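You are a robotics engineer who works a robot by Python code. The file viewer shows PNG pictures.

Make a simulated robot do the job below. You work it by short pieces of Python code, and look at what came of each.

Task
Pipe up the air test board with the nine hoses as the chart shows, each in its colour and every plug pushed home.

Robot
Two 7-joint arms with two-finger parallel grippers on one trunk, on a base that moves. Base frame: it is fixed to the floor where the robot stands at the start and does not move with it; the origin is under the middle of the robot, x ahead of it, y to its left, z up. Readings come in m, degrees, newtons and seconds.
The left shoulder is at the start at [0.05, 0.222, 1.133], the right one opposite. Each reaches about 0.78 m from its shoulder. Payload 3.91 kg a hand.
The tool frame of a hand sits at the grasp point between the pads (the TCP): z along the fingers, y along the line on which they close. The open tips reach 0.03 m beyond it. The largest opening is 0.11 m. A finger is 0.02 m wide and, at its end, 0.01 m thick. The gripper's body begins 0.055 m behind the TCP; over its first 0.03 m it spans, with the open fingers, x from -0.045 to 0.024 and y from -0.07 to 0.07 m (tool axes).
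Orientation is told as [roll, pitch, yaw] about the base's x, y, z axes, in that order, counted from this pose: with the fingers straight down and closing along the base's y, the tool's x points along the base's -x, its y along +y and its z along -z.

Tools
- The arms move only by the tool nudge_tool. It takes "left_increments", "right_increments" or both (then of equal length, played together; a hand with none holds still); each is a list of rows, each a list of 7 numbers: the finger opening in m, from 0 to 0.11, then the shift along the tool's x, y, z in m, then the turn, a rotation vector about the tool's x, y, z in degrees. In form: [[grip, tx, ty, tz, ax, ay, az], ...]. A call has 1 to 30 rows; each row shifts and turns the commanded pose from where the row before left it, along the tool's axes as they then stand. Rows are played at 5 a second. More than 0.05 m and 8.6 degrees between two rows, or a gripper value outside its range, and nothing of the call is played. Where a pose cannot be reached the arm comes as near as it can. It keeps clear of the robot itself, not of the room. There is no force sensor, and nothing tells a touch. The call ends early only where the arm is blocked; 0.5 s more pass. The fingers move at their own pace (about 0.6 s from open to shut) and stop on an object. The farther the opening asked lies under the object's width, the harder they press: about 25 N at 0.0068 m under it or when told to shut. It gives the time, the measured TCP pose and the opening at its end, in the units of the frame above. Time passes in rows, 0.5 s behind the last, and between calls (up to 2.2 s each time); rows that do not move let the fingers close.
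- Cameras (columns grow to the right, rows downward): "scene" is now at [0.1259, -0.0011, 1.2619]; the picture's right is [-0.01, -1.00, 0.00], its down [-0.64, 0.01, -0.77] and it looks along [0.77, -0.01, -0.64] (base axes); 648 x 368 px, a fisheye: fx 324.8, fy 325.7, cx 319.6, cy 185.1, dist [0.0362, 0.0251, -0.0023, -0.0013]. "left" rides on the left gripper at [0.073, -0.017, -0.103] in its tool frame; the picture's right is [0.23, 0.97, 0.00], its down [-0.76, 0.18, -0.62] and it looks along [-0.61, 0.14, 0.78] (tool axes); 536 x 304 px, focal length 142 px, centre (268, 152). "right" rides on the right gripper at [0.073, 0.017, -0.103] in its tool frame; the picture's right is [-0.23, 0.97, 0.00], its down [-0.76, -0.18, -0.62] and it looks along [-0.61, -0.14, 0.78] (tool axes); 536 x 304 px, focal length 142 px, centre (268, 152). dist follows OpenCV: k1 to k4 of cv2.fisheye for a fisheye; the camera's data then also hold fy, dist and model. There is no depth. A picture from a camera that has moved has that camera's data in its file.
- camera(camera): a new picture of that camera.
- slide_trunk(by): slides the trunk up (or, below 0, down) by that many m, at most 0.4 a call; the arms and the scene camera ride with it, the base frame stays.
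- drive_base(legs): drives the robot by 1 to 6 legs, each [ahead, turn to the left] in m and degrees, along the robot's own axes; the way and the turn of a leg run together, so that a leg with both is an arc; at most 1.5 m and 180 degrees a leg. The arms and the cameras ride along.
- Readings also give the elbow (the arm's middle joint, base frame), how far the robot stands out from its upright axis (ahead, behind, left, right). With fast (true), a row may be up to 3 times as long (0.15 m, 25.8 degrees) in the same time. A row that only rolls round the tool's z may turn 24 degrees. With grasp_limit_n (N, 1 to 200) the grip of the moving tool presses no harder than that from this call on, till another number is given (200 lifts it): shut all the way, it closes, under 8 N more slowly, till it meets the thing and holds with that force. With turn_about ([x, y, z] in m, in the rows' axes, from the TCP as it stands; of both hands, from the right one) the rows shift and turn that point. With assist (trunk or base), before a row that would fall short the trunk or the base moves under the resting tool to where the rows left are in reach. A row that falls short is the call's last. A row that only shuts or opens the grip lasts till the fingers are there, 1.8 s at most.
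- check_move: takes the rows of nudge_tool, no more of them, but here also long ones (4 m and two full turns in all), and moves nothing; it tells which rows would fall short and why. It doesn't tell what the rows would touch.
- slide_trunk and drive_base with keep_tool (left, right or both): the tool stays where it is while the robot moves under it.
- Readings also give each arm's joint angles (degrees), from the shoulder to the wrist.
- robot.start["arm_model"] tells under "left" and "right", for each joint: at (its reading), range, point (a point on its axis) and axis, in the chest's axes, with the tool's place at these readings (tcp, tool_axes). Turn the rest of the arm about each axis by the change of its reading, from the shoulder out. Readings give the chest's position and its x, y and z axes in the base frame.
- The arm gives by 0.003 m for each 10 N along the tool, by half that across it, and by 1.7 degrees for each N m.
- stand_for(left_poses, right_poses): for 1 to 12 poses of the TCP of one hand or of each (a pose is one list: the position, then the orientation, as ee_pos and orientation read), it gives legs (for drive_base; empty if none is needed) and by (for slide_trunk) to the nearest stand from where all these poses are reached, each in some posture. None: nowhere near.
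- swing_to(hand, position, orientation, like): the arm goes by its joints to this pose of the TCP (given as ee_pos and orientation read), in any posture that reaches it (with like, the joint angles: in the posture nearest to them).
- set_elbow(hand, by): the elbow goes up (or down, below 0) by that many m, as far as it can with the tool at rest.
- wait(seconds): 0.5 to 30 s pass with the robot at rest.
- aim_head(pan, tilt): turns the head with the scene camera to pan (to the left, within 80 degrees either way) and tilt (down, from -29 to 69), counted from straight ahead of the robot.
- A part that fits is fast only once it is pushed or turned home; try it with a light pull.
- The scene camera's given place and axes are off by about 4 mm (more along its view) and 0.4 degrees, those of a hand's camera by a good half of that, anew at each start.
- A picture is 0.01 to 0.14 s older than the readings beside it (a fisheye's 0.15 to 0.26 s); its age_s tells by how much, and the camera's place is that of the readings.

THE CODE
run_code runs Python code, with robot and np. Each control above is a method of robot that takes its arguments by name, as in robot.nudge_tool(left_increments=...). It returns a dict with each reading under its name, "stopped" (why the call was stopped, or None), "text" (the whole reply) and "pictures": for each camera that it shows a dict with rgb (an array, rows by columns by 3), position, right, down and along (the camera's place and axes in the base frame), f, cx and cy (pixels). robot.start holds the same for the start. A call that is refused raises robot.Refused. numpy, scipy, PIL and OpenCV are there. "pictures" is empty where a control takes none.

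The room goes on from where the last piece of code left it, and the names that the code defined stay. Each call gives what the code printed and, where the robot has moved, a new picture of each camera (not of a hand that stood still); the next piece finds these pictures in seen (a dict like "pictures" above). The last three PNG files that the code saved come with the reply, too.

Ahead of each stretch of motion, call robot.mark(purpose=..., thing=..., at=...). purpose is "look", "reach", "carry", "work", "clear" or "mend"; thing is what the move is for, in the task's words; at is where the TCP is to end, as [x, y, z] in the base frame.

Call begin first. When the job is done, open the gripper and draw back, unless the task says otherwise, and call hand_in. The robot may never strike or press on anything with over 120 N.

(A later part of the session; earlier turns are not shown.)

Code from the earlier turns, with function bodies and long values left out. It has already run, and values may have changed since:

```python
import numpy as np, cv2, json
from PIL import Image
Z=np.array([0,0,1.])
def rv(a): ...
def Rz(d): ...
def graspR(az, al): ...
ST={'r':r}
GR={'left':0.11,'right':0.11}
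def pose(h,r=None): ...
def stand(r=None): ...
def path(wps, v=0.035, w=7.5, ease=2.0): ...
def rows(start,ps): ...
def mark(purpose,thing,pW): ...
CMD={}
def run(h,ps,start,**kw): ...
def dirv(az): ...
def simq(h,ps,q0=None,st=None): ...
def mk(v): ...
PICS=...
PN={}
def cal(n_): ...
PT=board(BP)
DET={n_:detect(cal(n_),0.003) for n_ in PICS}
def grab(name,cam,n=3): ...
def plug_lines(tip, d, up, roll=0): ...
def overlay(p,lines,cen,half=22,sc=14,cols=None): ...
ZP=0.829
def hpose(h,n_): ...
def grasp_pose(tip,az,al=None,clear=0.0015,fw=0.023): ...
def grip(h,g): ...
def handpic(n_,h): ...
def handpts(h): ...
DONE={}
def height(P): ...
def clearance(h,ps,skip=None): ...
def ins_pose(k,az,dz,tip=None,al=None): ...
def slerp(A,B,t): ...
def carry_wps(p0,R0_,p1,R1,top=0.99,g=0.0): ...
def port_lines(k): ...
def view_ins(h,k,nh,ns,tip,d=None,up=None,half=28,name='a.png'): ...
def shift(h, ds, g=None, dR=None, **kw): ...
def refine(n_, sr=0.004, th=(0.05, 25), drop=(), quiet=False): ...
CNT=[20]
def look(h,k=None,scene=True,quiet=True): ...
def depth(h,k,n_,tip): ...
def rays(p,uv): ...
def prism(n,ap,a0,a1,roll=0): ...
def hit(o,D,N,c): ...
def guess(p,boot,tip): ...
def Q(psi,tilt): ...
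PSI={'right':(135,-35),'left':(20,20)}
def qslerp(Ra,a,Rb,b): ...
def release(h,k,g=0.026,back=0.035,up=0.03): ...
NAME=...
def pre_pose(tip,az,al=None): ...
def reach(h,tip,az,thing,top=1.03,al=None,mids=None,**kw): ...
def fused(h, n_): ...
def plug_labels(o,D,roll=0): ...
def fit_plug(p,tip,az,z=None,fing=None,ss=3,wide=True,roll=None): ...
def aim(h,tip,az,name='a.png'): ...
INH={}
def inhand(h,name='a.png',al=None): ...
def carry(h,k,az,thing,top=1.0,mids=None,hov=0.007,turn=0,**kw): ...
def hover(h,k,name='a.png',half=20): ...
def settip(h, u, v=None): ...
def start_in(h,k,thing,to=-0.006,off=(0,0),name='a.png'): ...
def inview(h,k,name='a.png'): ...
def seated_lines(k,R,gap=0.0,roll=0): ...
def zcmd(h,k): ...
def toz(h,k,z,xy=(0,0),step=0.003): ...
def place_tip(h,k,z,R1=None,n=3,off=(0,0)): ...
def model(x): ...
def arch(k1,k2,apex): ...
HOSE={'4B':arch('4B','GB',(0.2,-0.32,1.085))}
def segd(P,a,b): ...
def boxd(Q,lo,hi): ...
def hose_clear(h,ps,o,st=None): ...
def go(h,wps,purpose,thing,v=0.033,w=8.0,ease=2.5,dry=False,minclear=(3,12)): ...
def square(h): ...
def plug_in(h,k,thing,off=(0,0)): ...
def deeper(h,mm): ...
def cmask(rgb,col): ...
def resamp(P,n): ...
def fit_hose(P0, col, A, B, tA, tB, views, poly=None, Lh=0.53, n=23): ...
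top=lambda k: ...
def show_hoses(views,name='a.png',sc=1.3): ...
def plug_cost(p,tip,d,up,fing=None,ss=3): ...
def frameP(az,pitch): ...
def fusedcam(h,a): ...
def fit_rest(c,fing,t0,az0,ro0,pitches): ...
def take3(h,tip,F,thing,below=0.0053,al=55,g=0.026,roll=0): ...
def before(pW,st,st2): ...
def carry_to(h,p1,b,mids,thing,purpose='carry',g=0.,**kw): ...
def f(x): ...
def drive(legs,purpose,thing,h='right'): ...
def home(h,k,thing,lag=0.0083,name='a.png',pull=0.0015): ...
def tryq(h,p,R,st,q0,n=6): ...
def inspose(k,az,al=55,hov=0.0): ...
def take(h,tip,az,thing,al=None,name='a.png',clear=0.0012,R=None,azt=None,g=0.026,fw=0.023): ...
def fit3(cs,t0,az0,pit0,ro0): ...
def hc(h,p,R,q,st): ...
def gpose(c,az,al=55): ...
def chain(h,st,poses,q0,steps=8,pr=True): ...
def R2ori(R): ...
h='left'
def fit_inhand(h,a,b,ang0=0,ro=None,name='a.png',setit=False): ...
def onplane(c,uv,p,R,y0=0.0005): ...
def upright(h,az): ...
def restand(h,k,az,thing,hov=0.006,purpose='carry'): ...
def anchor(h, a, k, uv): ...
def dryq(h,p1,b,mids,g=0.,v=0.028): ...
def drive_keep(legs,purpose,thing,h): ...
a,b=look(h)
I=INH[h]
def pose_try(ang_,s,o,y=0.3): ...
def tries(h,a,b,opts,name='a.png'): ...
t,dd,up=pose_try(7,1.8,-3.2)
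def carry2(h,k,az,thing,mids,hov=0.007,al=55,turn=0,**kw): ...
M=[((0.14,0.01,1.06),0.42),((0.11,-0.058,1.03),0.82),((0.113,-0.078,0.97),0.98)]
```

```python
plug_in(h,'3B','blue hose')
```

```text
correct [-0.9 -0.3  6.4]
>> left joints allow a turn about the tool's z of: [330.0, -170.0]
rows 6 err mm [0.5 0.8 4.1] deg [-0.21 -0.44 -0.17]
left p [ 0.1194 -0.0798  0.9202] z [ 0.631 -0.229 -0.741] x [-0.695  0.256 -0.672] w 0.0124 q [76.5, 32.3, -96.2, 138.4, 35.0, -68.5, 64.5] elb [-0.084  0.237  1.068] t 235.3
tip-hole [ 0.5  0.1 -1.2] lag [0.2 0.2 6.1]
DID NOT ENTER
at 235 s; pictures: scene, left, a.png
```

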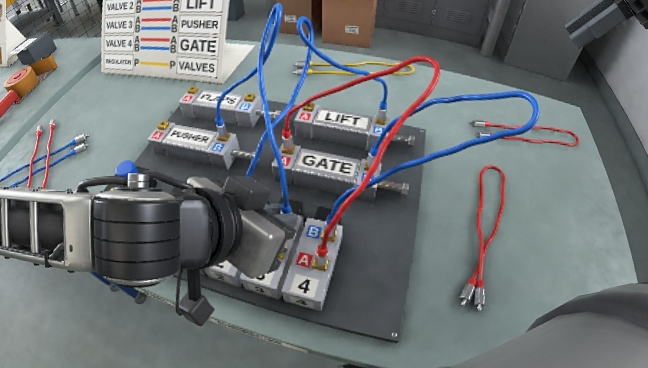

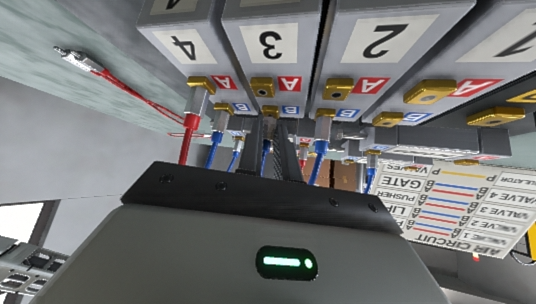

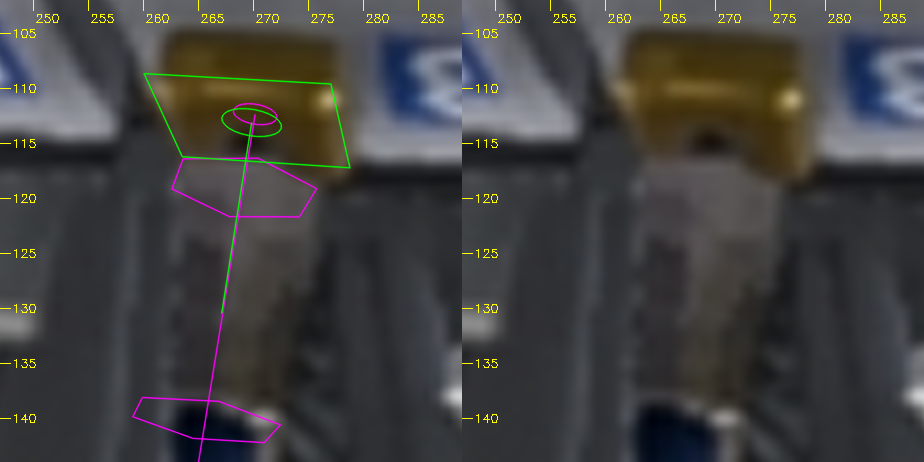

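```python
e=home(h,'3B','blue hose'); a='L%d'%CNT[0]; print(list(DET.get(a,{})),PN.get(a))
```

```text
>> left joints allow a turn about the tool's z of: [330.0, -170.0]
rows 9 err mm [ 1.2 -0.2 -1.3] deg [0.2  0.47 0.2 ]
left p [ 0.1201 -0.0808  0.9158] z [ 0.621 -0.22  -0.752] x [-0.707  0.257 -0.659] w 0.0124 q [76.3, 31.7, -96.2, 137.7, 35.8, -69.0, 64.2] elb [-0.08   0.237  1.067] t 237.3
tip-hole [ 1.  -0.1 -5.5] lag [ 1.2 -0.2  1.1]
['hVP'] [-0.0008  0.0003 -0.0007 -0.0001  0.0003  0.0012]
at 237 s; pictures: scene, left, a.png
```

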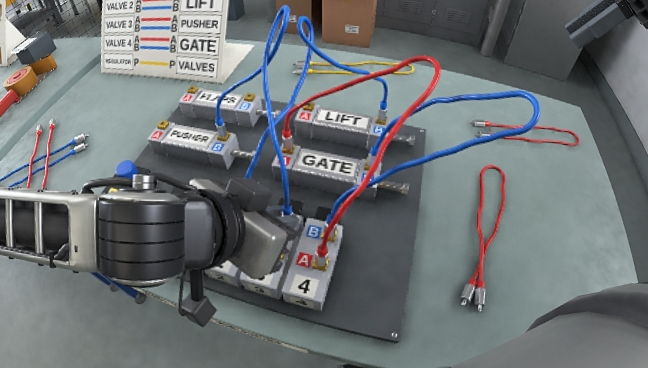

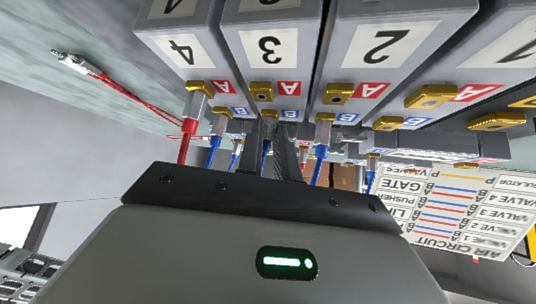

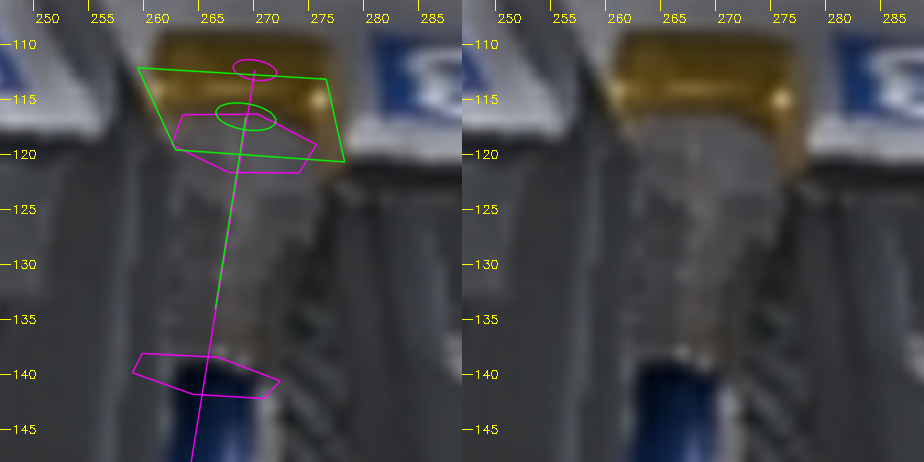

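```python
grab('L3b','left',6)
for sr,th in ((0.006,(0.05,25)),(0.006,(0.13,10))):
    PN.pop('L3b',None); refine('L3b',sr,th,drop=('h3B',))
c=cal('L3b'); c2=dict(c); c2['rgb']=np.clip(255*(c['rgb']/255.)**0.6*1.15,0,255).astype(np.uint8)
Image.fromarray(np.hstack([overlay(c2,seated_lines(k,CMD[h][1],roll=30),PT['h'+k]+[0,0,0.012],22,10) for k in('3B','2B','4A')]+[overlay(c2,[],PT['h3B']+[0,0,0.012],22,10)])).save('a.png')
```

```text
L3b [-0.5 -2.3 -0.1] [ 0.07 -0.06 -0.  ] {'h1A': [-0.9, 0.1], 'l1A': [-0.0, -0.0], 'h1B': [-0.0, -0.0], 'h2A': [0.1, -0.5], 'l2A': [0.3, 0.0], 'l2B': [0.4, 0.2], 'h3A': [-0.1, -0.0], 'l3A': [-0.0, 0.1], 'l4A': [-0.1, -0.1]}
L3b [-0.6 -2.7 -0.3] [-0.14 -0.05  0.08] {'h1A': [-0.9, -0.0], 'l1A': [-0.0, -0.2], 'h1B': [-0.0, -0.3], 'l1B': [-0.6, 0.3], 'h2A': [0.1, -0.5], 'l2A': [0.3, -0.0], 'l2B': [0.4, 0.0], 'h3A': [-0.1, -0.0], 'l3A': [-0.0, 0.0], 'l3B': [0.0, -0.2], 'l4A': [-0.1, -0.1], 'l4B': [-0.1, 0.1], 'lPA': [-0.1, 0.3], 'lPB': [0.2, 0.2], 'lGA': [0.2, 0.2], 'lGB': [0.2, 0.4], 'lFB': [-0.0, 0.4]}
at 237 s; pictures: a.png
```

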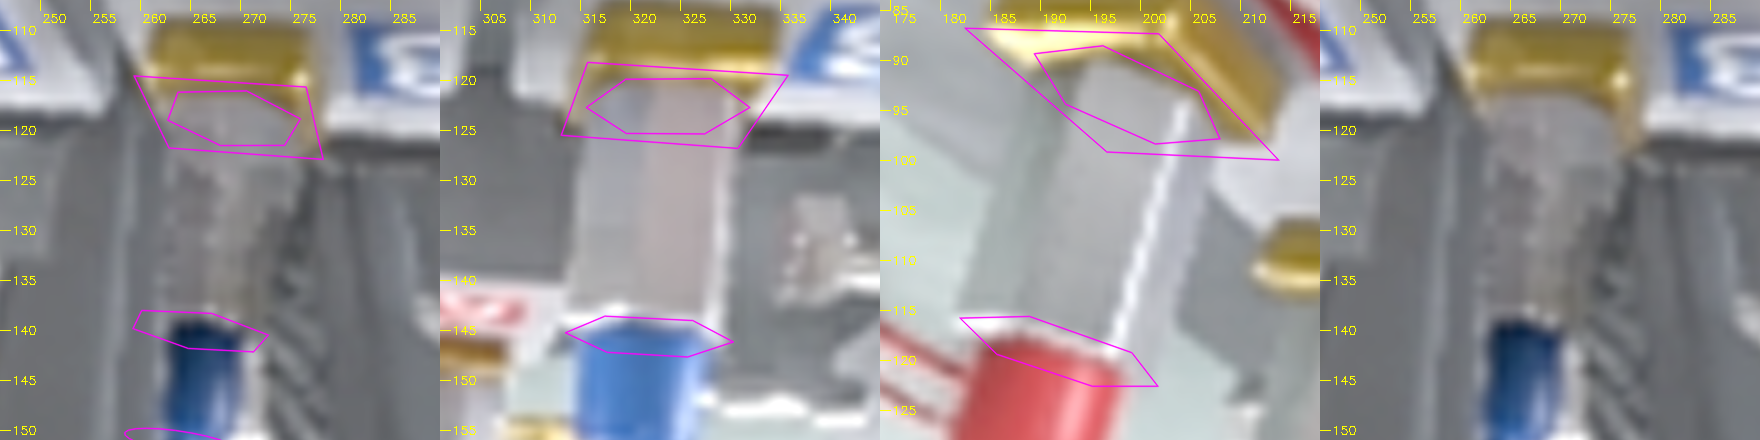

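```python
def look(h,k=None,scene=True,quiet=True):
    CNT[0]+=1; a='%s%d'%(h[0].upper(),CNT[0]); b='S%d'%CNT[0]; dr=('h'+k,) if k else ()
    grab(a,h,3); refine(a,0.006,(0.09,15),drop=dr,quiet=quiet)
    if scene: grab(b,'scene',2); refine(b,0.003,(0.13,15),drop=dr,quiet=quiet)
    return a,b
qn=ST['r']['left_joint angles']
for s in (np.array([-0.19,0.06,0,1.135]),np.array([-0.21,0.03,-10,1.135]),np.array([-0.2,0.1,0,1.2])):
  for nm,q_ in (('flipped',[70,70,-95,110,140,-40,-160]),('plain',[70,70,-95,110,-20,40,-60])):
    print(s,nm)
    chain('left',s,[('Bl',gpose((0.21,0.425),-30),(-30,55)),('1B',inspose('1B',-45,hov=-0.008),(135,-35)),('2nd',gpose((0.25,0.4),75),(75,55)),('FB',inspose('FB',-85,hov=-0.008),(95,-35)),('Rl',gpose((0.265,0.6),42),(42,55)),('1A',inspose('1A',-45,hov=-0.008),(135,-35)),('2nd',gpose((0.2,0.4),75),(75,55)),('FA',inspose('FA',-80,hov=-0.008),(100,-35))],q_,steps=12)
```

```text
[-0.19   0.06   0.     1.135] flipped
   Bl [16, 98, -61, 114, 47, 9, -154] e 0.2 hand 416 arm 411 elb [-0.14  0.58  1.16]
   1B [41, 20, -65, 135, 30, -97, 41] e 0.1 hand 43 arm 168 elb [0.05 0.37 0.93]
   2nd [87, 38, -122, 104, 49, -106, -30] e 0.1 hand 224 arm 229 elb [0.1  0.45 1.11]
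   FB [79, 22, -83, 63, 106, -64, -51] e 0.1 hand 141 arm 226 elb [0.14 0.37 1.08]
   Rl [73, 83, -107, 106, 11, -56, -72] e 0.0 hand 467 arm 411 elb [-0.09  0.58  1.11]
   1A [73, 22, -95, 141, 38, -85, 74] e 0.8 hand 67 arm 189 elb [0.13 0.38 1.05]
   2nd [90, 40, -127, 115, 51, -108, -21] e 0.1 hand 217 arm 222 elb [0.1  0.46 1.12]
   FA [79, 39, -84, 68, 112, -65, -59] e 0.1 hand 256 arm 353 elb [0.1  0.45 1.09]
[-0.19   0.06   0.     1.135] plain
   Bl [84, 98, -123, 114, -23, 7, -89] e 0.2 hand 416 arm 411 elb [-0.17  0.58  1.13]
   1B [-63, 144, 54, 141, 48, -42, 80] e 77.2 hand 43 arm 237 elb [0.09 0.44 1.24]
   2nd [-63, 144, 29, 117, 62, -83, -24] e 67.6 hand 224 arm 284 elb [0.09 0.45 1.23]
   FB [-63, 144, 46, 96, 145, -32, -61] e 110.6 hand 141 arm 291 elb [0.09 0.45 1.24]
   Rl [-55, 123, -1, 106, 11, -51, -35] e 0.1 hand 467 arm 411 elb [0.   0.53 1.21]
   1A [-63, 144, 55, 141, 56, -39, 74] e 89.4 hand 67 arm 237 elb [0.09 0.44 1.24]
   2nd [-63, 144, 27, 124, 62, -86, -16] e 56.8 hand 217 arm 273 elb [0.09 0.45 1.23]
   FA [-63, 144, 35, 84, 161, -40, -79] e 44.7 hand 256 arm 362 elb [0.09 0.45 1.23]
[ -0.21    0.03  -10.      1.135] flipped
   Bl [32, 107, -86, 109, 52, 23, -156] e 0.0 hand 416 arm 371 elb [-0.11  0.53  1.19]
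   1B [20, 22, -40, 141, 25, -104, 25] e 9.9 hand 43 arm 159 elb [0.01 0.32 0.88]
   2nd [84, 58, -119, 109, 42, -105, -34] e 0.2 hand 224 arm 229 elb [0.09 0.45 1.11]
   FB [79, 41, -84, 71, 110, -62, -52] e 0.1 hand 141 arm 226 elb [0.14 0.38 1.09]
   Rl [72, 97, -110, 103, 9, -48, -69] e 0.0 hand 467 arm 371 elb [-0.09  0.54  1.13]
   1A [15, 13, -42, 141, 14, -110, 20] e 38.6 hand 67 arm 150 elb [-0.03  0.28  0.85]
   2nd [85, 61, -123, 120, 42, -109, -27] e 0.0 hand 217 arm 222 elb [0.08 0.46 1.11]
   FA [80, 56, -86, 73, 117, -64, -63] e 0.1 hand 256 arm 352 elb [0.1  0.44 1.1 ]
[ -0.21    0.03  -10.      1.135] plain
   Bl [87, 113, -124, 109, -16, 16, -98] e 0.1 hand 416 arm 371 elb [-0.17  0.53  1.13]
   1B [-63, 144, 47, 141, 42, -47, 89] e 22.9 hand 43 arm 172 elb [0.13 0.36 1.24]
   2nd [-63, 144, 15, 113, 65, -78, -17] e 20.3 hand 224 arm 243 elb [0.13 0.37 1.23]
   FB [-63, 144, 35, 84, 161, -36, -75] e 39.8 hand 141 arm 240 elb [0.13 0.36 1.23]
   Rl [-7, 100, -41, 103, 8, -46, -53] e 0.0 hand 467 arm 371 elb [-0.05  0.53  1.17]
   1A [8, 5, -37, 141, 7, -112, 9] e 38.6 hand 67 arm 150 elb [-0.06  0.24  0.84]
   2nd [85, 61, -123, 120, 42, -109, -27] e 0.0 hand 217 arm 222 elb [0.08 0.46 1.11]
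   FA [80, 56, -86, 73, 117, -64, -63] e 0.1 hand 256 arm 352 elb [0.1  0.44 1.1 ]
[-0.2  0.1  0.   1.2] flipped
   Bl [-14, 79, -29, 109, 47, 0, -166] e 0.1 hand 416 arm 471 elb [-0.15  0.61  1.13]
   1B [10, 1, -50, 123, 4, -93, 9] e 0.1 hand 43 arm 168 elb [-0.09  0.31  0.91]
   2nd [77, 28, -120, 91, 47, -103, -28] e 0.1 hand 224 arm 229 elb [0.11 0.45 1.13]
   FB [72, 11, -81, 49, 102, -61, -57] e 0.1 hand 141 arm 226 elb [0.13 0.36 1.11]
   Rl [66, 71, -110, 100, 4, -61, -60] e 0.0 hand 467 arm 471 elb [-0.05  0.6   1.15]
   1A [63, 16, -100, 128, 26, -80, 71] e 0.1 hand 67 arm 190 elb [0.11 0.39 1.07]
   2nd [79, 29, -126, 102, 50, -105, -18] e 0.0 hand 217 arm 222 elb [0.11 0.45 1.14]
   FA [72, 31, -83, 60, 108, -60, -61] e 0.1 hand 256 arm 353 elb [0.1  0.46 1.12]
[-0.2  0.1  0.   1.2] plain
   Bl [15, 83, -62, 109, -87, -6, -28] e 0.1 hand 416 arm 471 elb [-0.13  0.62  1.15]
   1B [43, 18, -78, 123, 23, -84, 45] e 0.1 hand 43 arm 168 elb [0.05 0.39 0.99]
   2nd [77, 27, -121, 91, 48, -103, -27] e 0.2 hand 224 arm 229 elb [0.11 0.44 1.13]
   FB [72, 11, -81, 49, 102, -61, -57] e 0.1 hand 141 arm 226 elb [0.13 0.36 1.11]
   Rl [66, 71, -110, 100, 4, -61, -60] e 0.0 hand 467 arm 471 elb [-0.05  0.6   1.15]
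   1A [63, 16, -100, 128, 26, -80, 71] e 0.1 hand 67 arm 190 elb [0.11 0.39 1.07]
   2nd [79, 29, -126, 102, 50, -105, -18] e 0.0 hand 217 arm 222 elb [0.11 0.45 1.14]
   FA [72, 31, -83, 60, 108, -60, -61] e 0.1 hand 256 arm 353 elb [0.1  0.46 1.12]
at 237 s; pictures: none, as the robot has not moved
```

```python
def mkpath(h,p1,b,mids,g,v=0.033,R1=None,start=None,ps0=None,ease=2.5):
    p0,R0_=start or CMD[h]; R1=graspR(*b) if R1 is None else R1; f=qslerp(R0_,ps0 or PSI[h],R1,b)
    wps=[(p0,R0_,GR[h] if start is None else g)]+[(np.array(m,float),f(t),g) for m,t in mids]+[(np.array(p1,float),R1,g)]
    ps=path(wps,v=v,w=8,ease=ease); o=simq(h,ps); cl=clearance(h,ps)
    print(h,'rows',len(ps),'clear',cl.min(1),[x[0].round(0).astype(int).tolist() for x in o[::5]+[o[-1]]],round(max(e for _,e in o),4)); hose_clear(h,ps,o); return ps
print(PSI)
pl,Rl_=CMD['left']; pr_=pl-0.02*Rl_[:,2]+[0,0,0.03]
psl=mkpath('left',(-0.04,0.31,1.08),(55,25),[(pr_,0.0),((0.07,0.0,1.02),0.15),((0.02,0.19,1.07),0.65)],0.026)
Rf1=np.r_[np.array([0.503,-0.385])+0.023*dirv(103)[:2],ZP]
c=cal('R71'); t,az,co,ro=fit_plug(c,Rf1,103); print(t,az,co)
tipv=t-0.024*dirv(az)+0.024*dirv(88); p1,R1=pre_pose(tipv,88)
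psr=mkpath('right',p1,(88,55),[((0.46,-0.43,1.0),0.6)],0.027,R1=R1)
gP,gR=grasp_pose(tipv,88); print(tryq('right',gP,gR,stand(),[70,55,-85,45,-30,65,-95]))
```

```text
{'right': (np.float64(80.07770678075302), 30), 'left': (160, -35)}
left rows 20 clear [14 65] [[77, 32, -96, 139, 36, -69, 65], [85, 52, -71, 141, 80, -75, 23], [100, 69, -76, 131, 101, -87, -38], [107, 79, -81, 123, 92, -100, -92], [107, 87, -81, 122, 83, -99, -122]] 0.0201
to hoses: hand [24, 15, 46, 100, 152, 201, 247, 279, 307, 335] arm [123, 149, 196, 250, 286, 315, 341, 355, 355, 355]
[ 0.4914 -0.3613  0.829 ] 106.89331525367787 10.32
right rows 11 clear [39 59] [[126, 91, -95, 95, -66, 98, -38], [97, 86, -96, 74, -47, 75, -72], [73, 70, -97, 45, -19, 75, -105], [73, 70, -97, 45, -19, 75, -105]] 0.0002
to hoses: hand [176, 186, 211, 238, 238, 242] arm [153, 153, 151, 147, 136, 129]
(array([  62.1418,   65.5534,  -85.4956,   43.1399,  -23.2352,   71.6741, -105.1618]), np.float64(9.90846803614707e-05))
at 237 s; pictures: none, as the robot has not moved
```

```python
pr_=pl-0.022*dirv(-20)+[0,0,0.022]
psl=mkpath('left',(-0.03,0.32,1.08),(55,25),[(pr_,0.09),((0.10,-0.03,1.0),0.22),((0.075,0.08,1.05),0.45),((0.025,0.22,1.075),0.75)],0.026)
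psl=[(pl,Rl_,0.026)]+[(p,R,0.026) for p,R,g in psl]
psr2=[(CMD['right'][0],CMD['right'][1],0.027)]*(len(psl)-len(psr)-3)+psr
n=max(len(psl),len(psr2)); psr2+=[psr2[-1]]*(n-len(psr2))
print(robot.check_move(right_increments=rows(CMD['right'],psr2),left_increments=rows(CMD['left'],psl))['text'])
print([ (p+R@[-0.01,0,0.03]-PT['h3B']).round(3).tolist() for p,R,g in psl[:7]])
```

```text
left rows 19 clear [ 9 62] [[78, 32, -97, 139, 36, -69, 64], [102, 45, -89, 136, 83, -69, 14], [108, 63, -85, 126, 100, -88, -46], [109, 79, -84, 120, 88, -99, -103], [108, 85, -83, 119, 82, -98, -123]] 0.0025
to hoses: hand [23, 22, 24, 76, 138, 201, 252, 287, 325, 342] arm [123, 143, 179, 220, 263, 303, 340, 355, 355, 355]
every row is in reach
[[0.003, -0.002, 0.021], [-0.001, -0.002, 0.023], [-0.013, -0.0, 0.031], [-0.02, 0.008, 0.05], [-0.02, 0.024, 0.076], [-0.021, 0.044, 0.098], [-0.025, 0.069, 0.114]]
at 237 s; pictures: scene
```

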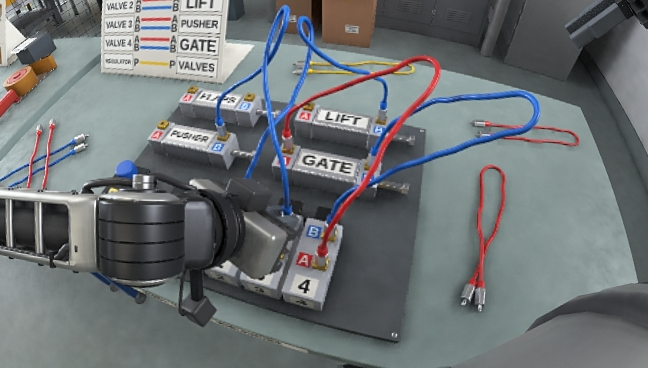

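```python
mark('clear','plug in port '+NAME['3B'],psl[-1][0]); run('left',psl,CMD['left']); DONE['3B']=True; PSI['left']=(55,25); CMD['left']=pose('left')
h='right'; mark('reach','red hose',psr[-1][0]); run(h,psr,CMD[h]); PSI[h]=(88,55)
t,az=aim(h,t,az)
```

```text
>> left joints allow a turn about the tool's z of: [40.0, -290.0]
rows 20 err mm [-1.1  1.8 -2. ] deg [-0.37 -0.18 -0.02]
left p [-0.0311  0.3218  1.078 ] z [ 0.245  0.34  -0.908] x [0.519 0.745 0.419] w 0.0265 q [107.8, 85.8, -83.5, 119.2, 82.0, -97.0, -123.8] elb [-0.349  0.266  1.146] t 241.9
>> right joints allow a turn about the tool's z of: [280.0, -60.0]
rows 11 err mm [ 0.8 -0.4 -0.2] deg [0.   0.06 0.13]
right p [ 0.4978 -0.427   0.8864] z [ 0.026  0.819 -0.574] x [0.02  0.573 0.819] w 0.0274 q [82.8, 68.4, -116.3, 44.7, -8.7, 73.6, -108.7] elb [ 0.227 -0.572  1.108] t 244.5
spread [[-0.1, 0.5, -0.5], [-0.2, 1.6, -1.7]]
plug [ 0.4931 -0.3614  0.829 ] 104.8 8.93 roll -7 moved [ 1.7 -0.1  0. ] -2.1
at 244 s; pictures: scene, right, left, a.png
```

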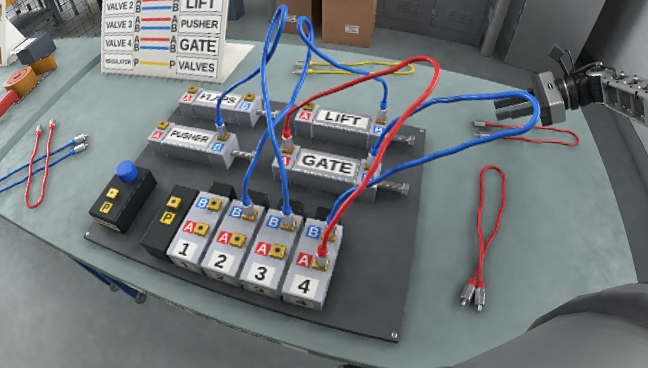

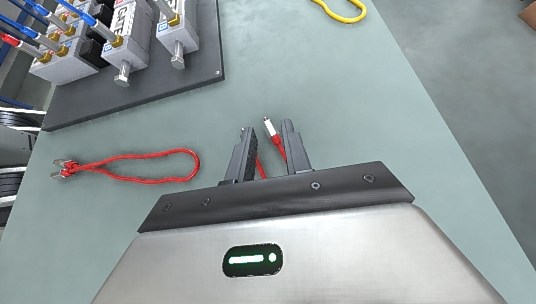

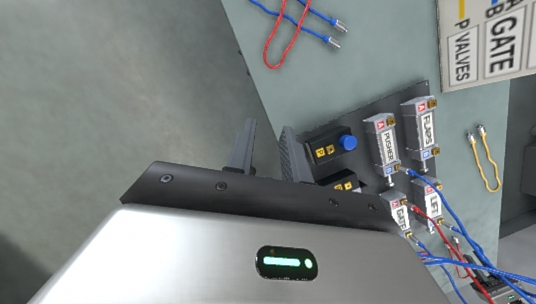

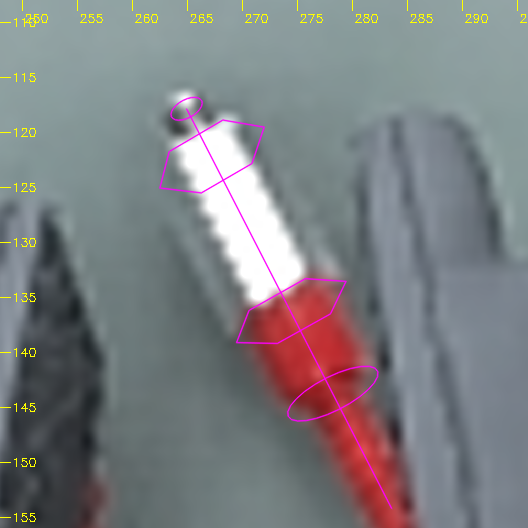

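```python
tR,azR=t,az
a,b=look('left'); cL,cS=cal(a),cal(b); print(a,b)
poly=np.array([(286,208),(283,180),(274,145),(266,110),(260,75),(262,45),(270,18),(277,6),(281,14),(277,35),(266,58),(245,78),(226,92),(218,104),(220,122)],float)
P0=np.array([top('3B'),(0.135,-0.085,0.96),(0.135,-0.07,1.02),(0.15,-0.05,1.08),(0.19,-0.04,1.13),(0.24,-0.03,1.11),(0.27,0.0,1.05),(0.275,0.055,0.98),top('PB')])
HOSE['3B']=fit_hose(P0,'b',top('3B'),top('PB'),Z,Z,[cS,cL],(cS,poly)); print(HOSE['3B'][::3].round(3).tolist())
poly=np.array([(245,198),(247,180),(258,150),(274,124),(295,102),(308,72),(311,40),(305,17),(299,22),(306,40),(325,58),(355,74),(379,78),(385,86),(384,102)],float)
HOSE['2B']=fit_hose(HOSE['2B'],'b',top('2B'),top('LB'),Z,Z,[cS,cL],(cS,poly)); print(HOSE['2B'][::3].round(3).tolist())
show_hoses([cS,cL],'a.png',1.5)
for z in (1.135,1.235):
    s=stand(); s[3]=z; print('trunk',z)
    chain('right',s,[('LA-90',inspose('LA',-90,hov=-0.008),(90,-35)),('LA-115',inspose('LA',-115,hov=-0.008),(65,-35)),('2A-80',inspose('2A',-80,hov=-0.008),(100,-35)),('2A-45',inspose('2A',-45,hov=-0.008),(135,-35)),('2A-10',inspose('2A',-10,hov=-0.008),(170,-35)),('2A20',inspose('2A',20,hov=-0.008),(200,-35))],[103,12,-126,63,-76,99,-24])
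```

```text
L87 S87
[[0.141, -0.088, 0.916], [0.151, -0.085, 0.955], [0.159, -0.077, 0.995], [0.164, -0.071, 1.035], [0.165, -0.07, 1.075], [0.178, -0.072, 1.113], [0.212, -0.071, 1.13], [0.244, -0.055, 1.113], [0.256, -0.037, 1.079], [0.255, -0.024, 1.041], [0.256, 0.003, 1.01], [0.262, 0.033, 0.984], [0.269, 0.059, 0.953], [0.273, 0.075, 0.916]]
[[0.141, -0.032, 0.916], [0.155, -0.041, 0.953], [0.172, -0.056, 0.987], [0.185, -0.076, 1.02], [0.189, -0.097, 1.054], [0.202, -0.103, 1.09], [0.234, -0.091, 1.107], [0.266, -0.075, 1.089], [0.283, -0.084, 1.055], [0.297, -0.108, 1.026], [0.318, -0.135, 1.003], [0.345, -0.158, 0.983], [0.368, -0.172, 0.954], [0.382, -0.175, 0.916]]
trunk 1.135
   LA-90 [86, -19, -116, 5, -87, 109, -40] e 41.4 hand 40 arm -40 elb [ 0.17 -0.16  1.11]
   LA-115 [94, -8, -130, 25, -55, 106, -9] e 62.9 hand 65 arm -1 elb [ 0.21 -0.2   1.14]
   2A-80 [96, -18, -111, 69, -67, 105, 14] e 0.1 hand 21 arm -3 elb [ 0.17 -0.16  1.16]
   2A-45 [97, -19, -108, 84, -84, 105, -5] e 0.1 hand 32 arm 20 elb [ 0.17 -0.16  1.16]
   2A-10 [100, -15, -108, 104, -99, 100, -23] e 0.2 hand 42 arm 40 elb [ 0.18 -0.18  1.18]
   2A20 [99, -6, -108, 120, -116, 95, -41] e 0.1 hand 40 arm 38 elb [ 0.21 -0.21  1.17]
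trunk 1.235
   LA-90 [76, -18, -122, 5, -83, 100, -36] e 57.5 hand 40 arm -28 elb [ 0.16 -0.17  1.16]
   LA-115 [80, -5, -106, 25, -83, 104, -6] e 75.3 hand 65 arm 18 elb [ 0.22 -0.22  1.18]
   2A-80 [77, -19, -110, 60, -86, 105, 12] e 0.1 hand 21 arm 5 elb [ 0.16 -0.16  1.17]
   2A-45 [77, -19, -112, 76, -102, 105, -6] e 0.0 hand 32 arm 26 elb [ 0.16 -0.16  1.17]
   2A-10 [80, -15, -116, 96, -117, 101, -23] e 0.1 hand 42 arm 42 elb [ 0.18 -0.18  1.18]
   2A20 [80, -7, -118, 112, -134, 95, -42] e 0.0 hand 40 arm 59 elb [ 0.21 -0.21  1.18]
at 244 s; pictures: a.png
```

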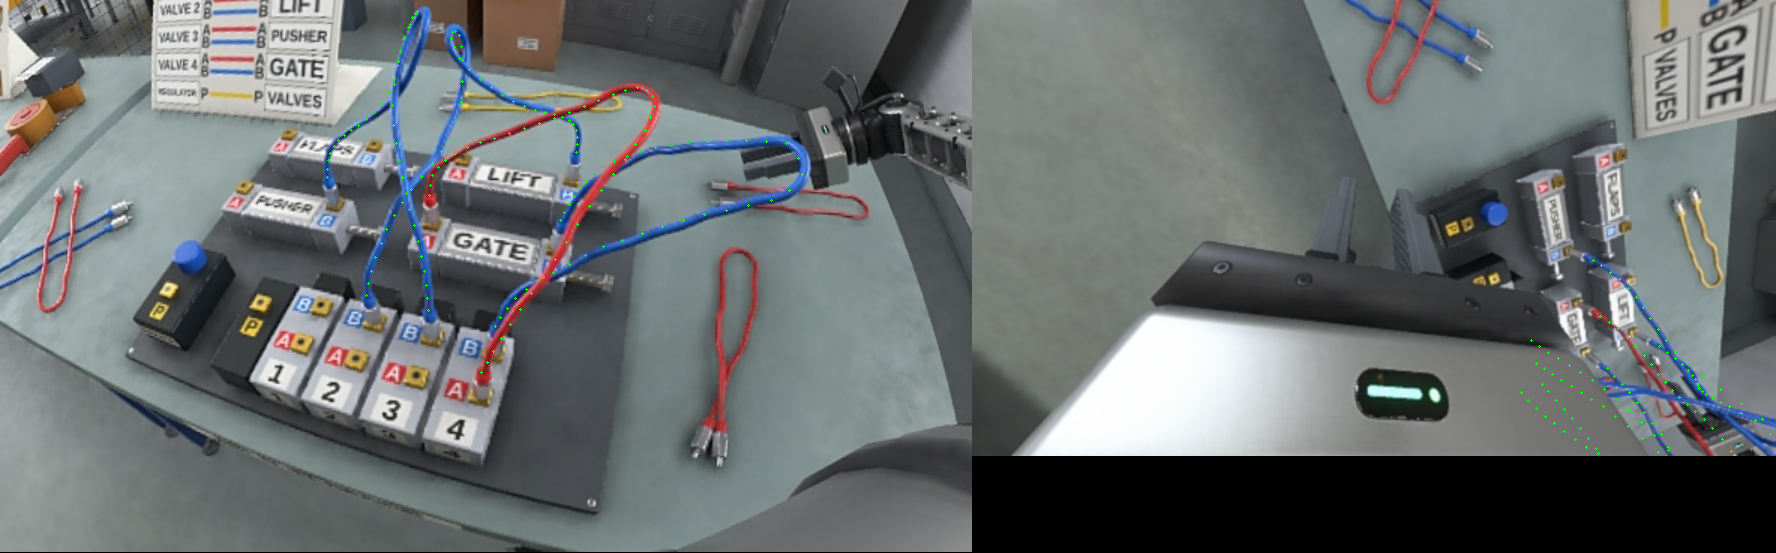

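```python
print([k for k in PICS if not k[1:].isdigit()][:80])
Image.fromarray(robot.start['pictures']['scene']['rgb']).save('a.png')
for hd,cx,cy in ((90,-0.195,-0.27),(75,-0.195,-0.27),(90,-0.195,-0.2)):
    s=np.array([cx,cy,hd,1.235]); print(s,(Rz(hd)@[0.05,-0.222,0]+[cx,cy,0])[:2].round(3))
    chain('right',s,[('lift',(np.array([0.45,-0.3,1.0]),graspR(88,40)),(88,40)),('LA-90',inspose('LA',-90,hov=-0.008),(90,-35)),('LA-115',inspose('LA',-115,hov=-0.008),(65,-35)),('2nd',gpose((0.52,-0.3),10,48),(10,48)),('2A-80',inspose('2A',-80,hov=-0.008),(100,-35)),('2A-45',inspose('2A',-45,hov=-0.008),(135,-35)),('3A-10',inspose('3A',-10,hov=-0.008),(170,-35))],[90,100,-110,70,-20,65,-100],steps=12)
s=stand()
for z in (1.135,1.2):
    s[3]=z; print('here',z)
    chain('right',s,[('g',gpose((0.466,-0.395),88),(88,55)),('LA120',inspose('LA',120,hov=-0.008),(-60,-35)),('LA135',inspose('LA',135,hov=-0.008),(-45,-35))],ST['r']['right_joint angles'],steps=14)
```

```text
['Lx1', 'Lx2', 'Sred', 'Rred', 'L3b']
[-0.195 -0.27  90.     1.235] [ 0.027 -0.22 ]
   lift [64, 143, -124, 80, -2, 55, -114] e 0.1 hand 118 arm 141 elb [ 0.22 -0.43  1.32]
   LA-90 [19, 76, -35, 72, -104, 106, -10] e 0.0 hand 40 arm 39 elb [ 0.31 -0.18  1.16]
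   LA-115 [87, 78, -126, 59, -68, 92, 0] e 0.1 hand 65 arm 75 elb [ 0.31 -0.14  1.22]
   2nd [100, 144, -136, 88, -161, 22, 84] e 30.9 hand 72 arm 72 elb [ 0.21 -0.45  1.18]
   2A-80 [58, 63, -85, 112, -90, 101, 41] e 0.1 hand 21 arm -24 elb [ 0.28 -0.09  1.15]
   2A-45 [79, 53, -113, 120, -97, 98, 26] e 0.0 hand 32 arm 13 elb [ 0.25 -0.03  1.19]
   3A-10 [74, 49, -122, 141, -120, 106, 22] e 0.0 hand 34 arm -4 elb [ 0.24 -0.02  1.17]
[-0.195 -0.27  75.     1.235] [ 0.032 -0.279]
   lift [79, 134, -108, 89, -36, 53, -85] e 0.0 hand 118 arm 130 elb [ 0.2  -0.52  1.26]
   LA-90 [64, 55, -79, 58, -105, 107, -13] e 0.2 hand 40 arm 30 elb [ 0.3  -0.18  1.16]
   LA-115 [77, 52, -107, 42, -75, 101, -2] e 0.1 hand 65 arm 51 elb [ 0.3  -0.15  1.18]
   2nd [126, 144, -137, 94, -161, 36, 57] e 12.3 hand 72 arm 75 elb [ 0.17 -0.5   1.09]
   2A-80 [76, 40, -104, 99, -84, 98, 35] e 0.1 hand 21 arm -18 elb [ 0.26 -0.1   1.17]
   2A-45 [83, 32, -114, 108, -94, 99, 19] e 0.1 hand 32 arm 7 elb [ 0.24 -0.07  1.19]
   3A-10 [82, 31, -124, 131, -114, 102, 13] e 0.1 hand 34 arm -5 elb [ 0.24 -0.07  1.19]
[-0.195 -0.2   90.     1.235] [ 0.027 -0.15 ]
   lift [64, 141, -135, 68, 9, 67, -126] e 0.0 hand 118 arm 148 elb [ 0.23 -0.36  1.32]
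   LA-90 [-31, 104, -20, 86, -75, 76, -9] e 0.1 hand 40 arm 85 elb [ 0.32 -0.1   1.28]
   LA-115 [37, 92, -75, 73, -75, 90, 2] e 0.0 hand 65 arm 70 elb [ 0.33 -0.14  1.23]
   2nd [94, 144, -140, 79, -161, 9, 88] e 39.4 hand 72 arm 54 elb [ 0.21 -0.38  1.2 ]
   2A-80 [-63, 141, 11, 126, -67, 50, 39] e 0.1 hand 21 arm 116 elb [0.21 0.07 1.32]
   2A-45 [-63, 144, 18, 137, -88, 60, 35] e 28.7 hand 32 arm 120 elb [0.2  0.08 1.33]
   3A-10 [-63, 144, 13, 141, -104, 63, 15] e 102.3 hand 34 arm 111 elb [0.2  0.08 1.33]
here 1.135
   g [77, 73, -113, 56, -9, 65, -112] e 0.1 hand 229 arm 135 elb [ 0.21 -0.59  1.1 ]
   LA120 [86, 32, -96, 61, -56, 66, 109] e 0.0 hand 9 arm 27 elb [ 0.28 -0.39  1.11]
   LA135 [84, 23, -92, 45, -55, 81, 91] e 0.0 hand 25 arm -5 elb [ 0.28 -0.34  1.1 ]
here 1.2
   g [64, 64, -111, 43, 1, 67, -121] e 0.1 hand 229 arm 136 elb [ 0.23 -0.56  1.13]
   LA120 [80, 29, -99, 56, -54, 61, 103] e 0.1 hand 9 arm 44 elb [ 0.28 -0.38  1.15]
   LA135 [78, 19, -93, 37, -56, 78, 84] e 0.1 hand 25 arm 11 elb [ 0.27 -0.33  1.14]
at 244 s; pictures: a.png
```

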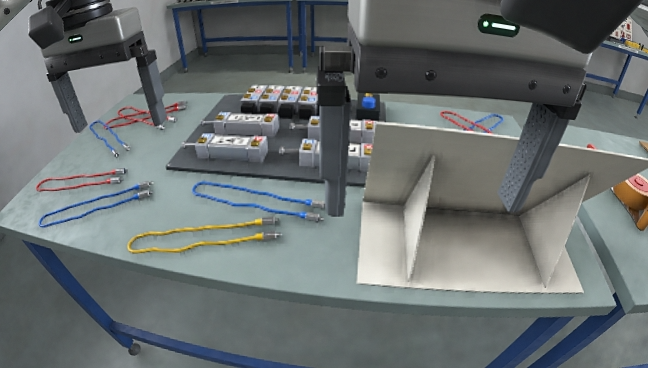

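```python
h='right'; c71=cal('R71'); t1,az1,co,ro=fit_plug(c71,np.r_[np.array([0.466,-0.395])+0.023*dirv(107)[:2],ZP],107); print(t1,az1,co)
t1=t1+(tR-np.array([0.4914,-0.3613,0.829])); az1+=azR-106.9; print(t1,az1)
c,p,R=fusedcam(h,'R86'); cS=cal('S87'); t2,az2,co,ro=fit_plug(cS,t1,az1,wide=False); t3,az3,co,ro=fit_plug(cS,tR,azR,wide=False); print(t2,az2,(t3-tR)*1e3,az3)
L=plug_lines(t1,dirv(az1),Z,0)+plug_lines(tR,dirv(azR),Z,0)
Image.fromarray(np.hstack([overlay(c,L,(t1+tR)/2-0.025*dirv(105),36,7),overlay(c71,L,(t1+tR)/2-0.025*dirv(105),21,12),overlay(cS,L,(t1+tR)/2-0.025*dirv(105),21,12)])).save('a.png')
```

```text
[ 0.4581 -0.3702  0.829 ] 104.88438445272271 9.98
[ 0.4598 -0.3703  0.829 ] 102.82437039025567
[ 0.4608 -0.3707  0.829 ] 107.51267937508722 [-2.6396  2.6009  0.    ] 103.11473177583876
at 244 s; pictures: a.png
```

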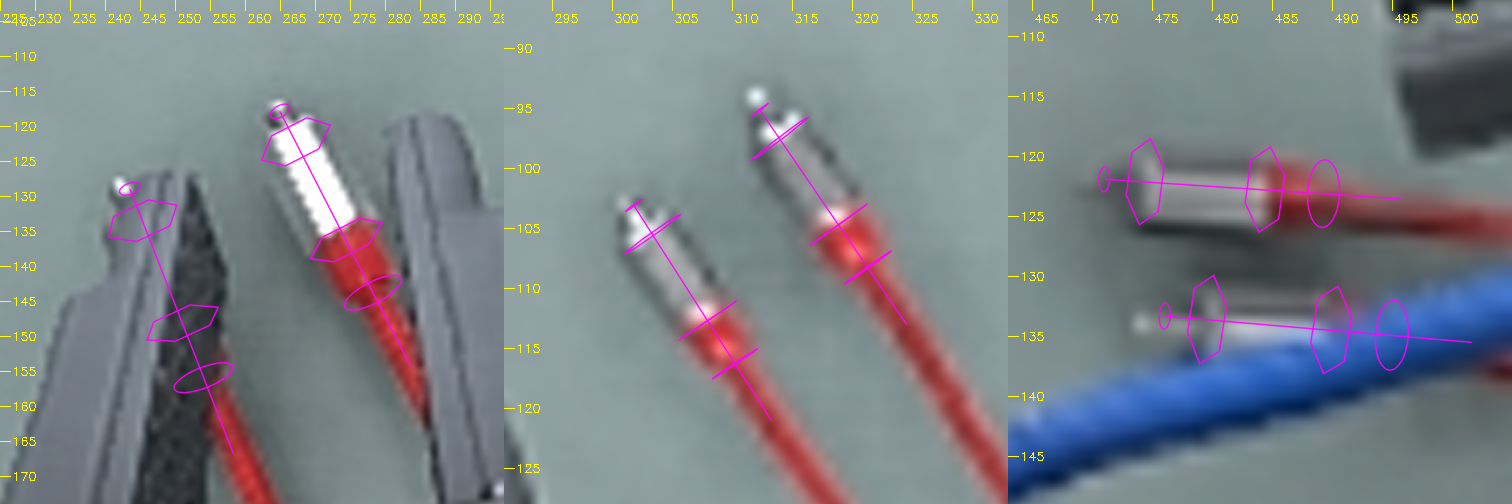

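```python
take(h,np.array([0.4586,-0.3699,ZP]),104,'red hose',azt=96,g=0.027,clear=0.0005)
```

```text
>> right joints allow a turn about the tool's z of: [290.0, -60.0]
rows 9 err mm [-1.   1.3  3.4] deg [ 0.2  -0.04 -0.13]
right p [ 0.4653 -0.4097  0.8518] z [-0.083  0.817 -0.571] x [-0.059  0.568  0.821] w 0.014 q [77.6, 67.6, -115.2, 47.9, -8.5, 74.3, -115.7] elb [ 0.228 -0.565  1.094] t 246.6
no marks
spread [[0.5, 0.4, -2.7], [0.4, 0.7, -1.6]] corner above table mm 2.5
in hand [ 5.7 -0.2 45.6] [ 0.57  -0.053  0.82 ] roll 3 8.13 px [266.6 120.1]
at 247 s; pictures: scene, right, a.png
```

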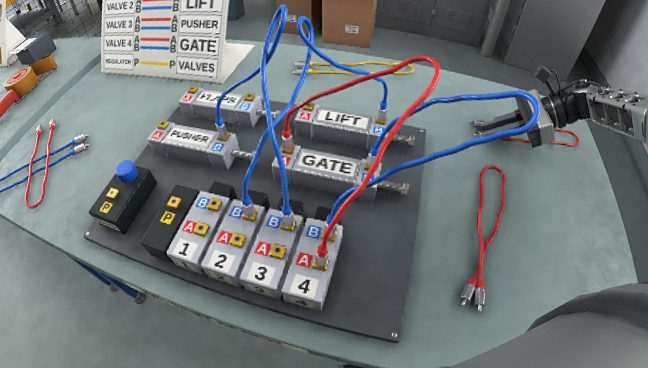

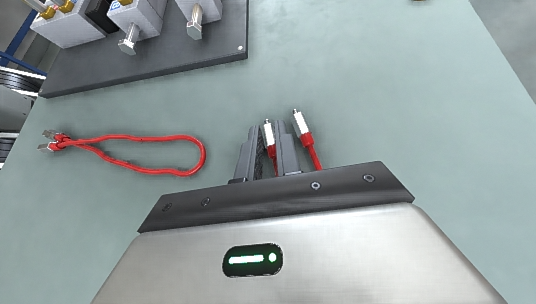

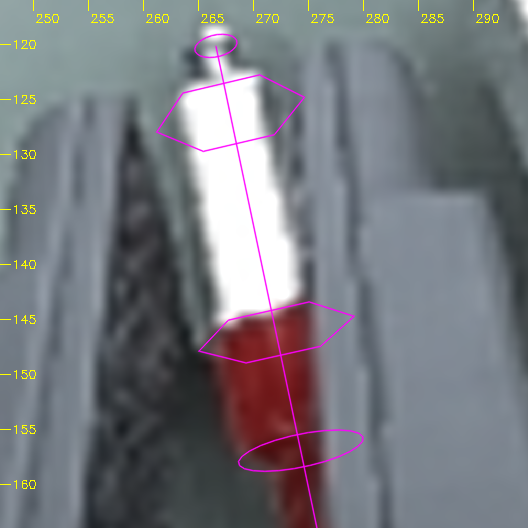

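```python
p,R=CMD[h]; q_=p+[0,0,-0.002]-0.0015*dirv(96); mark('mend','red hose',q_)
run(h,[(p,R,0.0185),((p+q_)/2,R,0.0185),(q_,R,0.0185),(q_,R,0.0185),(q_,R,0.0)],(p,R)); inhand(h)
```

```text
>> right joints allow a turn about the tool's z of: [290.0, -60.0]
rows 5 err mm [0.8 0.3 0.5] deg [ 0.2   0.02 -0.15]
right p [ 0.4672 -0.4121  0.8469] z [-0.084  0.817 -0.571] x [-0.058  0.568  0.821] w 0.014 q [76.7, 67.1, -115.0, 46.6, -8.0, 74.9, -116.3] elb [ 0.227 -0.564  1.096] t 248.2
no marks
spread [[-1.0, -0.8, -1.1], [-1.0, 0.7, 0.1]] corner above table mm -1.3
in hand [10.2  0.3 45.4] [ 0.571 -0.026  0.82 ] roll -5 8.42 px [266.1 116.5]
at 248 s; pictures: scene, right, a.png
```

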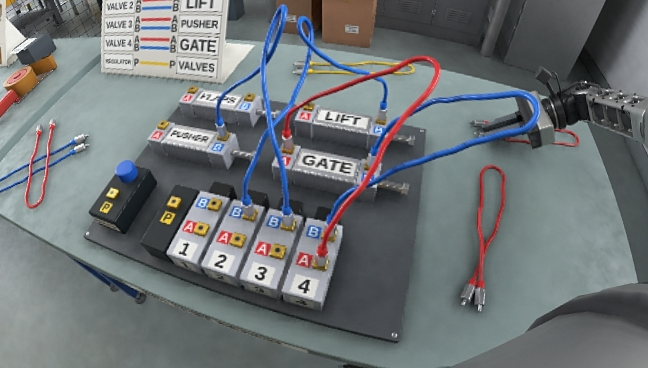

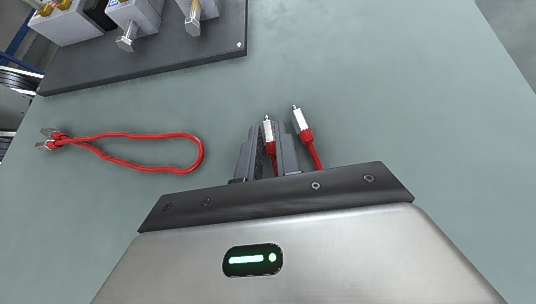

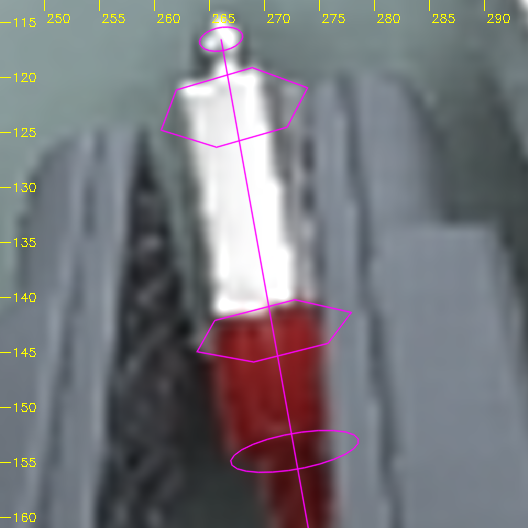

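```python
deeper(h,1.5); square(h); print(INH[h]['tip']*1e3,PSI[h])
M=[((0.47,-0.40,0.91),0.04),((0.50,-0.27,1.0),0.3),((0.47,-0.125,1.005),0.75),((0.402,-0.065,0.965),0.98)]
carry2(h,'LA',126,'red hose',M,turn=-360,dry=True,v=0.026)
```

```text
[ 9.575   0.1427 46.7183] (96, 55)
end [ 0.3936 -0.0582  0.9309]
[[76, 68, -112, 47, -11, 75, -115], [86, 74, -103, 61, -28, 72, -86], [94, 67, -99, 66, -43, 68, -41], [97, 55, -98, 64, -51, 68, 3], [97, 43, -98, 57, -55, 74, 40], [96, 32, -96, 49, -55, 80, 74], [90, 29, -95, 56, -53, 75, 103], [87, 29, -95, 56, -54, 74, 104]]
rows 27 clear [ 3 23] [0 0] sim end [ 87.  29. -95.  56. -54.  74. 104.] max err 0.0002
to hoses: hand [230, 216, 193, 167, 145, 123, 113, 111, 98, 90, 76, 53, 21, 19] arm [125, 132, 137, 133, 125, 112, 99, 86, 70, 53, 39, 31, 21, 17]
NOT RUN: every row is in reach
at 248 s; pictures: scene
```

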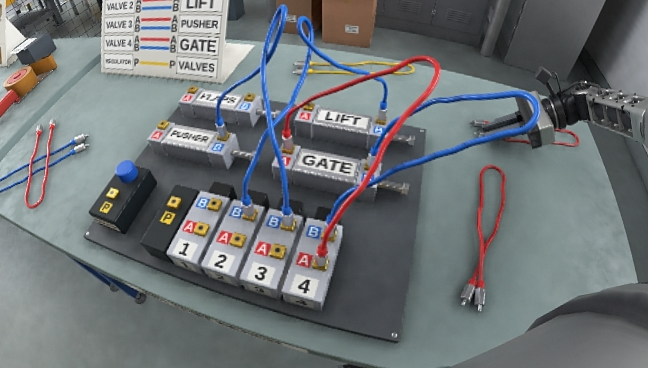

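```python
carry2(h,'LA',126,'red hose',M,turn=-360,v=0.026)
```

```text
end [ 0.3936 -0.0582  0.9309]
rows 27 clear [ 3 23] [0 0] sim end [ 87.  29. -95.  56. -54.  74. 104.] max err 0.0002
to hoses: hand [230, 216, 193, 167, 145, 123, 113, 111, 98, 90, 76, 53, 21, 19] arm [125, 132, 137, 133, 125, 112, 99, 86, 70, 53, 39, 31, 21, 17]
>> right joints allow a turn about the tool's z of: [90.0, -280.0]
rows 27 err mm [0.8 1.4 0.5] deg [ 0.07 -0.   -0.06]
right p [ 0.3944 -0.0568  0.9314] z [-0.341  0.46  -0.82 ] x [ 0.478 -0.666 -0.572] w 0.014 q [100.4, 24.4, -125.0, 55.3, -26.4, 65.4, 93.1] elb [ 0.279 -0.357  1.175] t 254.0
marks ['h1B', 'h2A', 'l3A', 'l3B', 'l4A', 'l4B', 'hPA', 'lGA', 'hLA', 'lLA']
tip-hole mm [0.2 2.  8.3] axis [ 0.001  0.002 -1.   ] hole px resid [-0.09 -0.09]
at 254 s; pictures: scene, right, a.png
```

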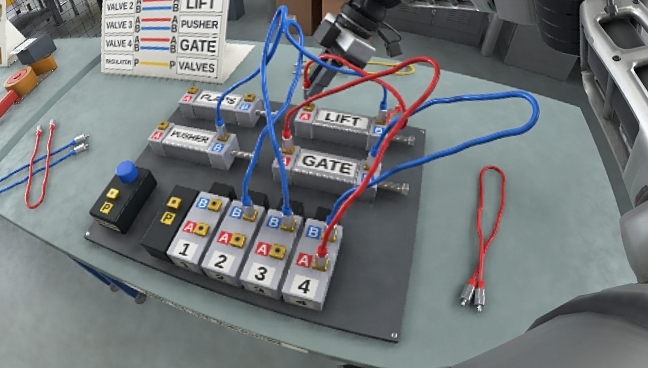

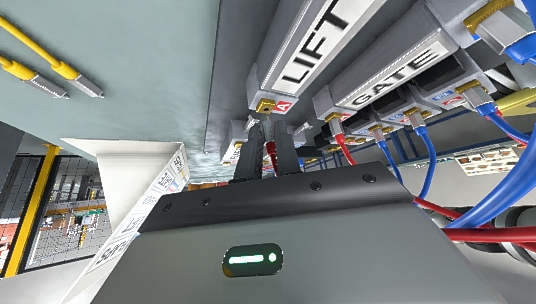

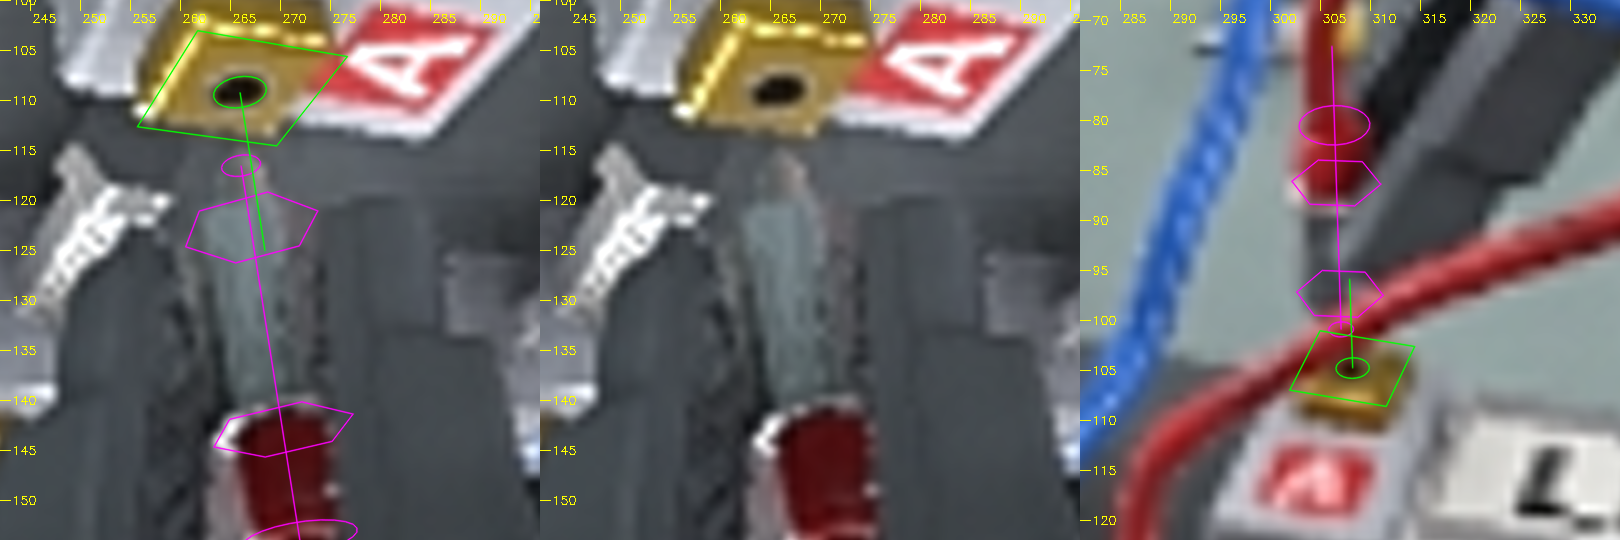

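```python
plug_in(h,'LA','red hose'); b='S%d'%CNT[0]
Image.fromarray(cv2.resize(cal(b)['rgb'][30:200,280:500],None,fx=5,fy=5,interpolation=cv2.INTER_CUBIC)).save('c.png')
```

```text
correct [0.2 2.  8.3]
>> right joints allow a turn about the tool's z of: [90.0, -280.0]
rows 6 err mm [-1.1 -1.8  4.6] deg [0.3  0.2  0.12]
right p [ 0.3924 -0.0601  0.921 ] z [-0.344  0.464 -0.816] x [ 0.478 -0.662 -0.578] w 0.0143 q [98.9, 24.7, -124.8, 55.0, -26.5, 64.6, 92.0] elb [ 0.278 -0.354  1.163] t 255.5
tip-hole [ 0.3  0.3 -2.7] lag [0.3 0.  4.7]
>> right joints allow a turn about the tool's z of: [90.0, -280.0]
rows 9 err mm [-0.1 -1.2 -2.2] deg [ 0.02 -0.1  -0.14]
right p [ 0.3935 -0.0595  0.9152] z [-0.338  0.462 -0.82 ] x [ 0.478 -0.666 -0.572] w 0.0143 q [98.8, 24.8, -124.9, 55.6, -27.0, 63.8, 92.3] elb [ 0.281 -0.358  1.164] t 257.5
tip-hole [ 0.8  0.8 -7.7] lag [ 0.6  0.8 -1.2]
at 258 s; pictures: scene, right, a.png, b.png, c.png
```

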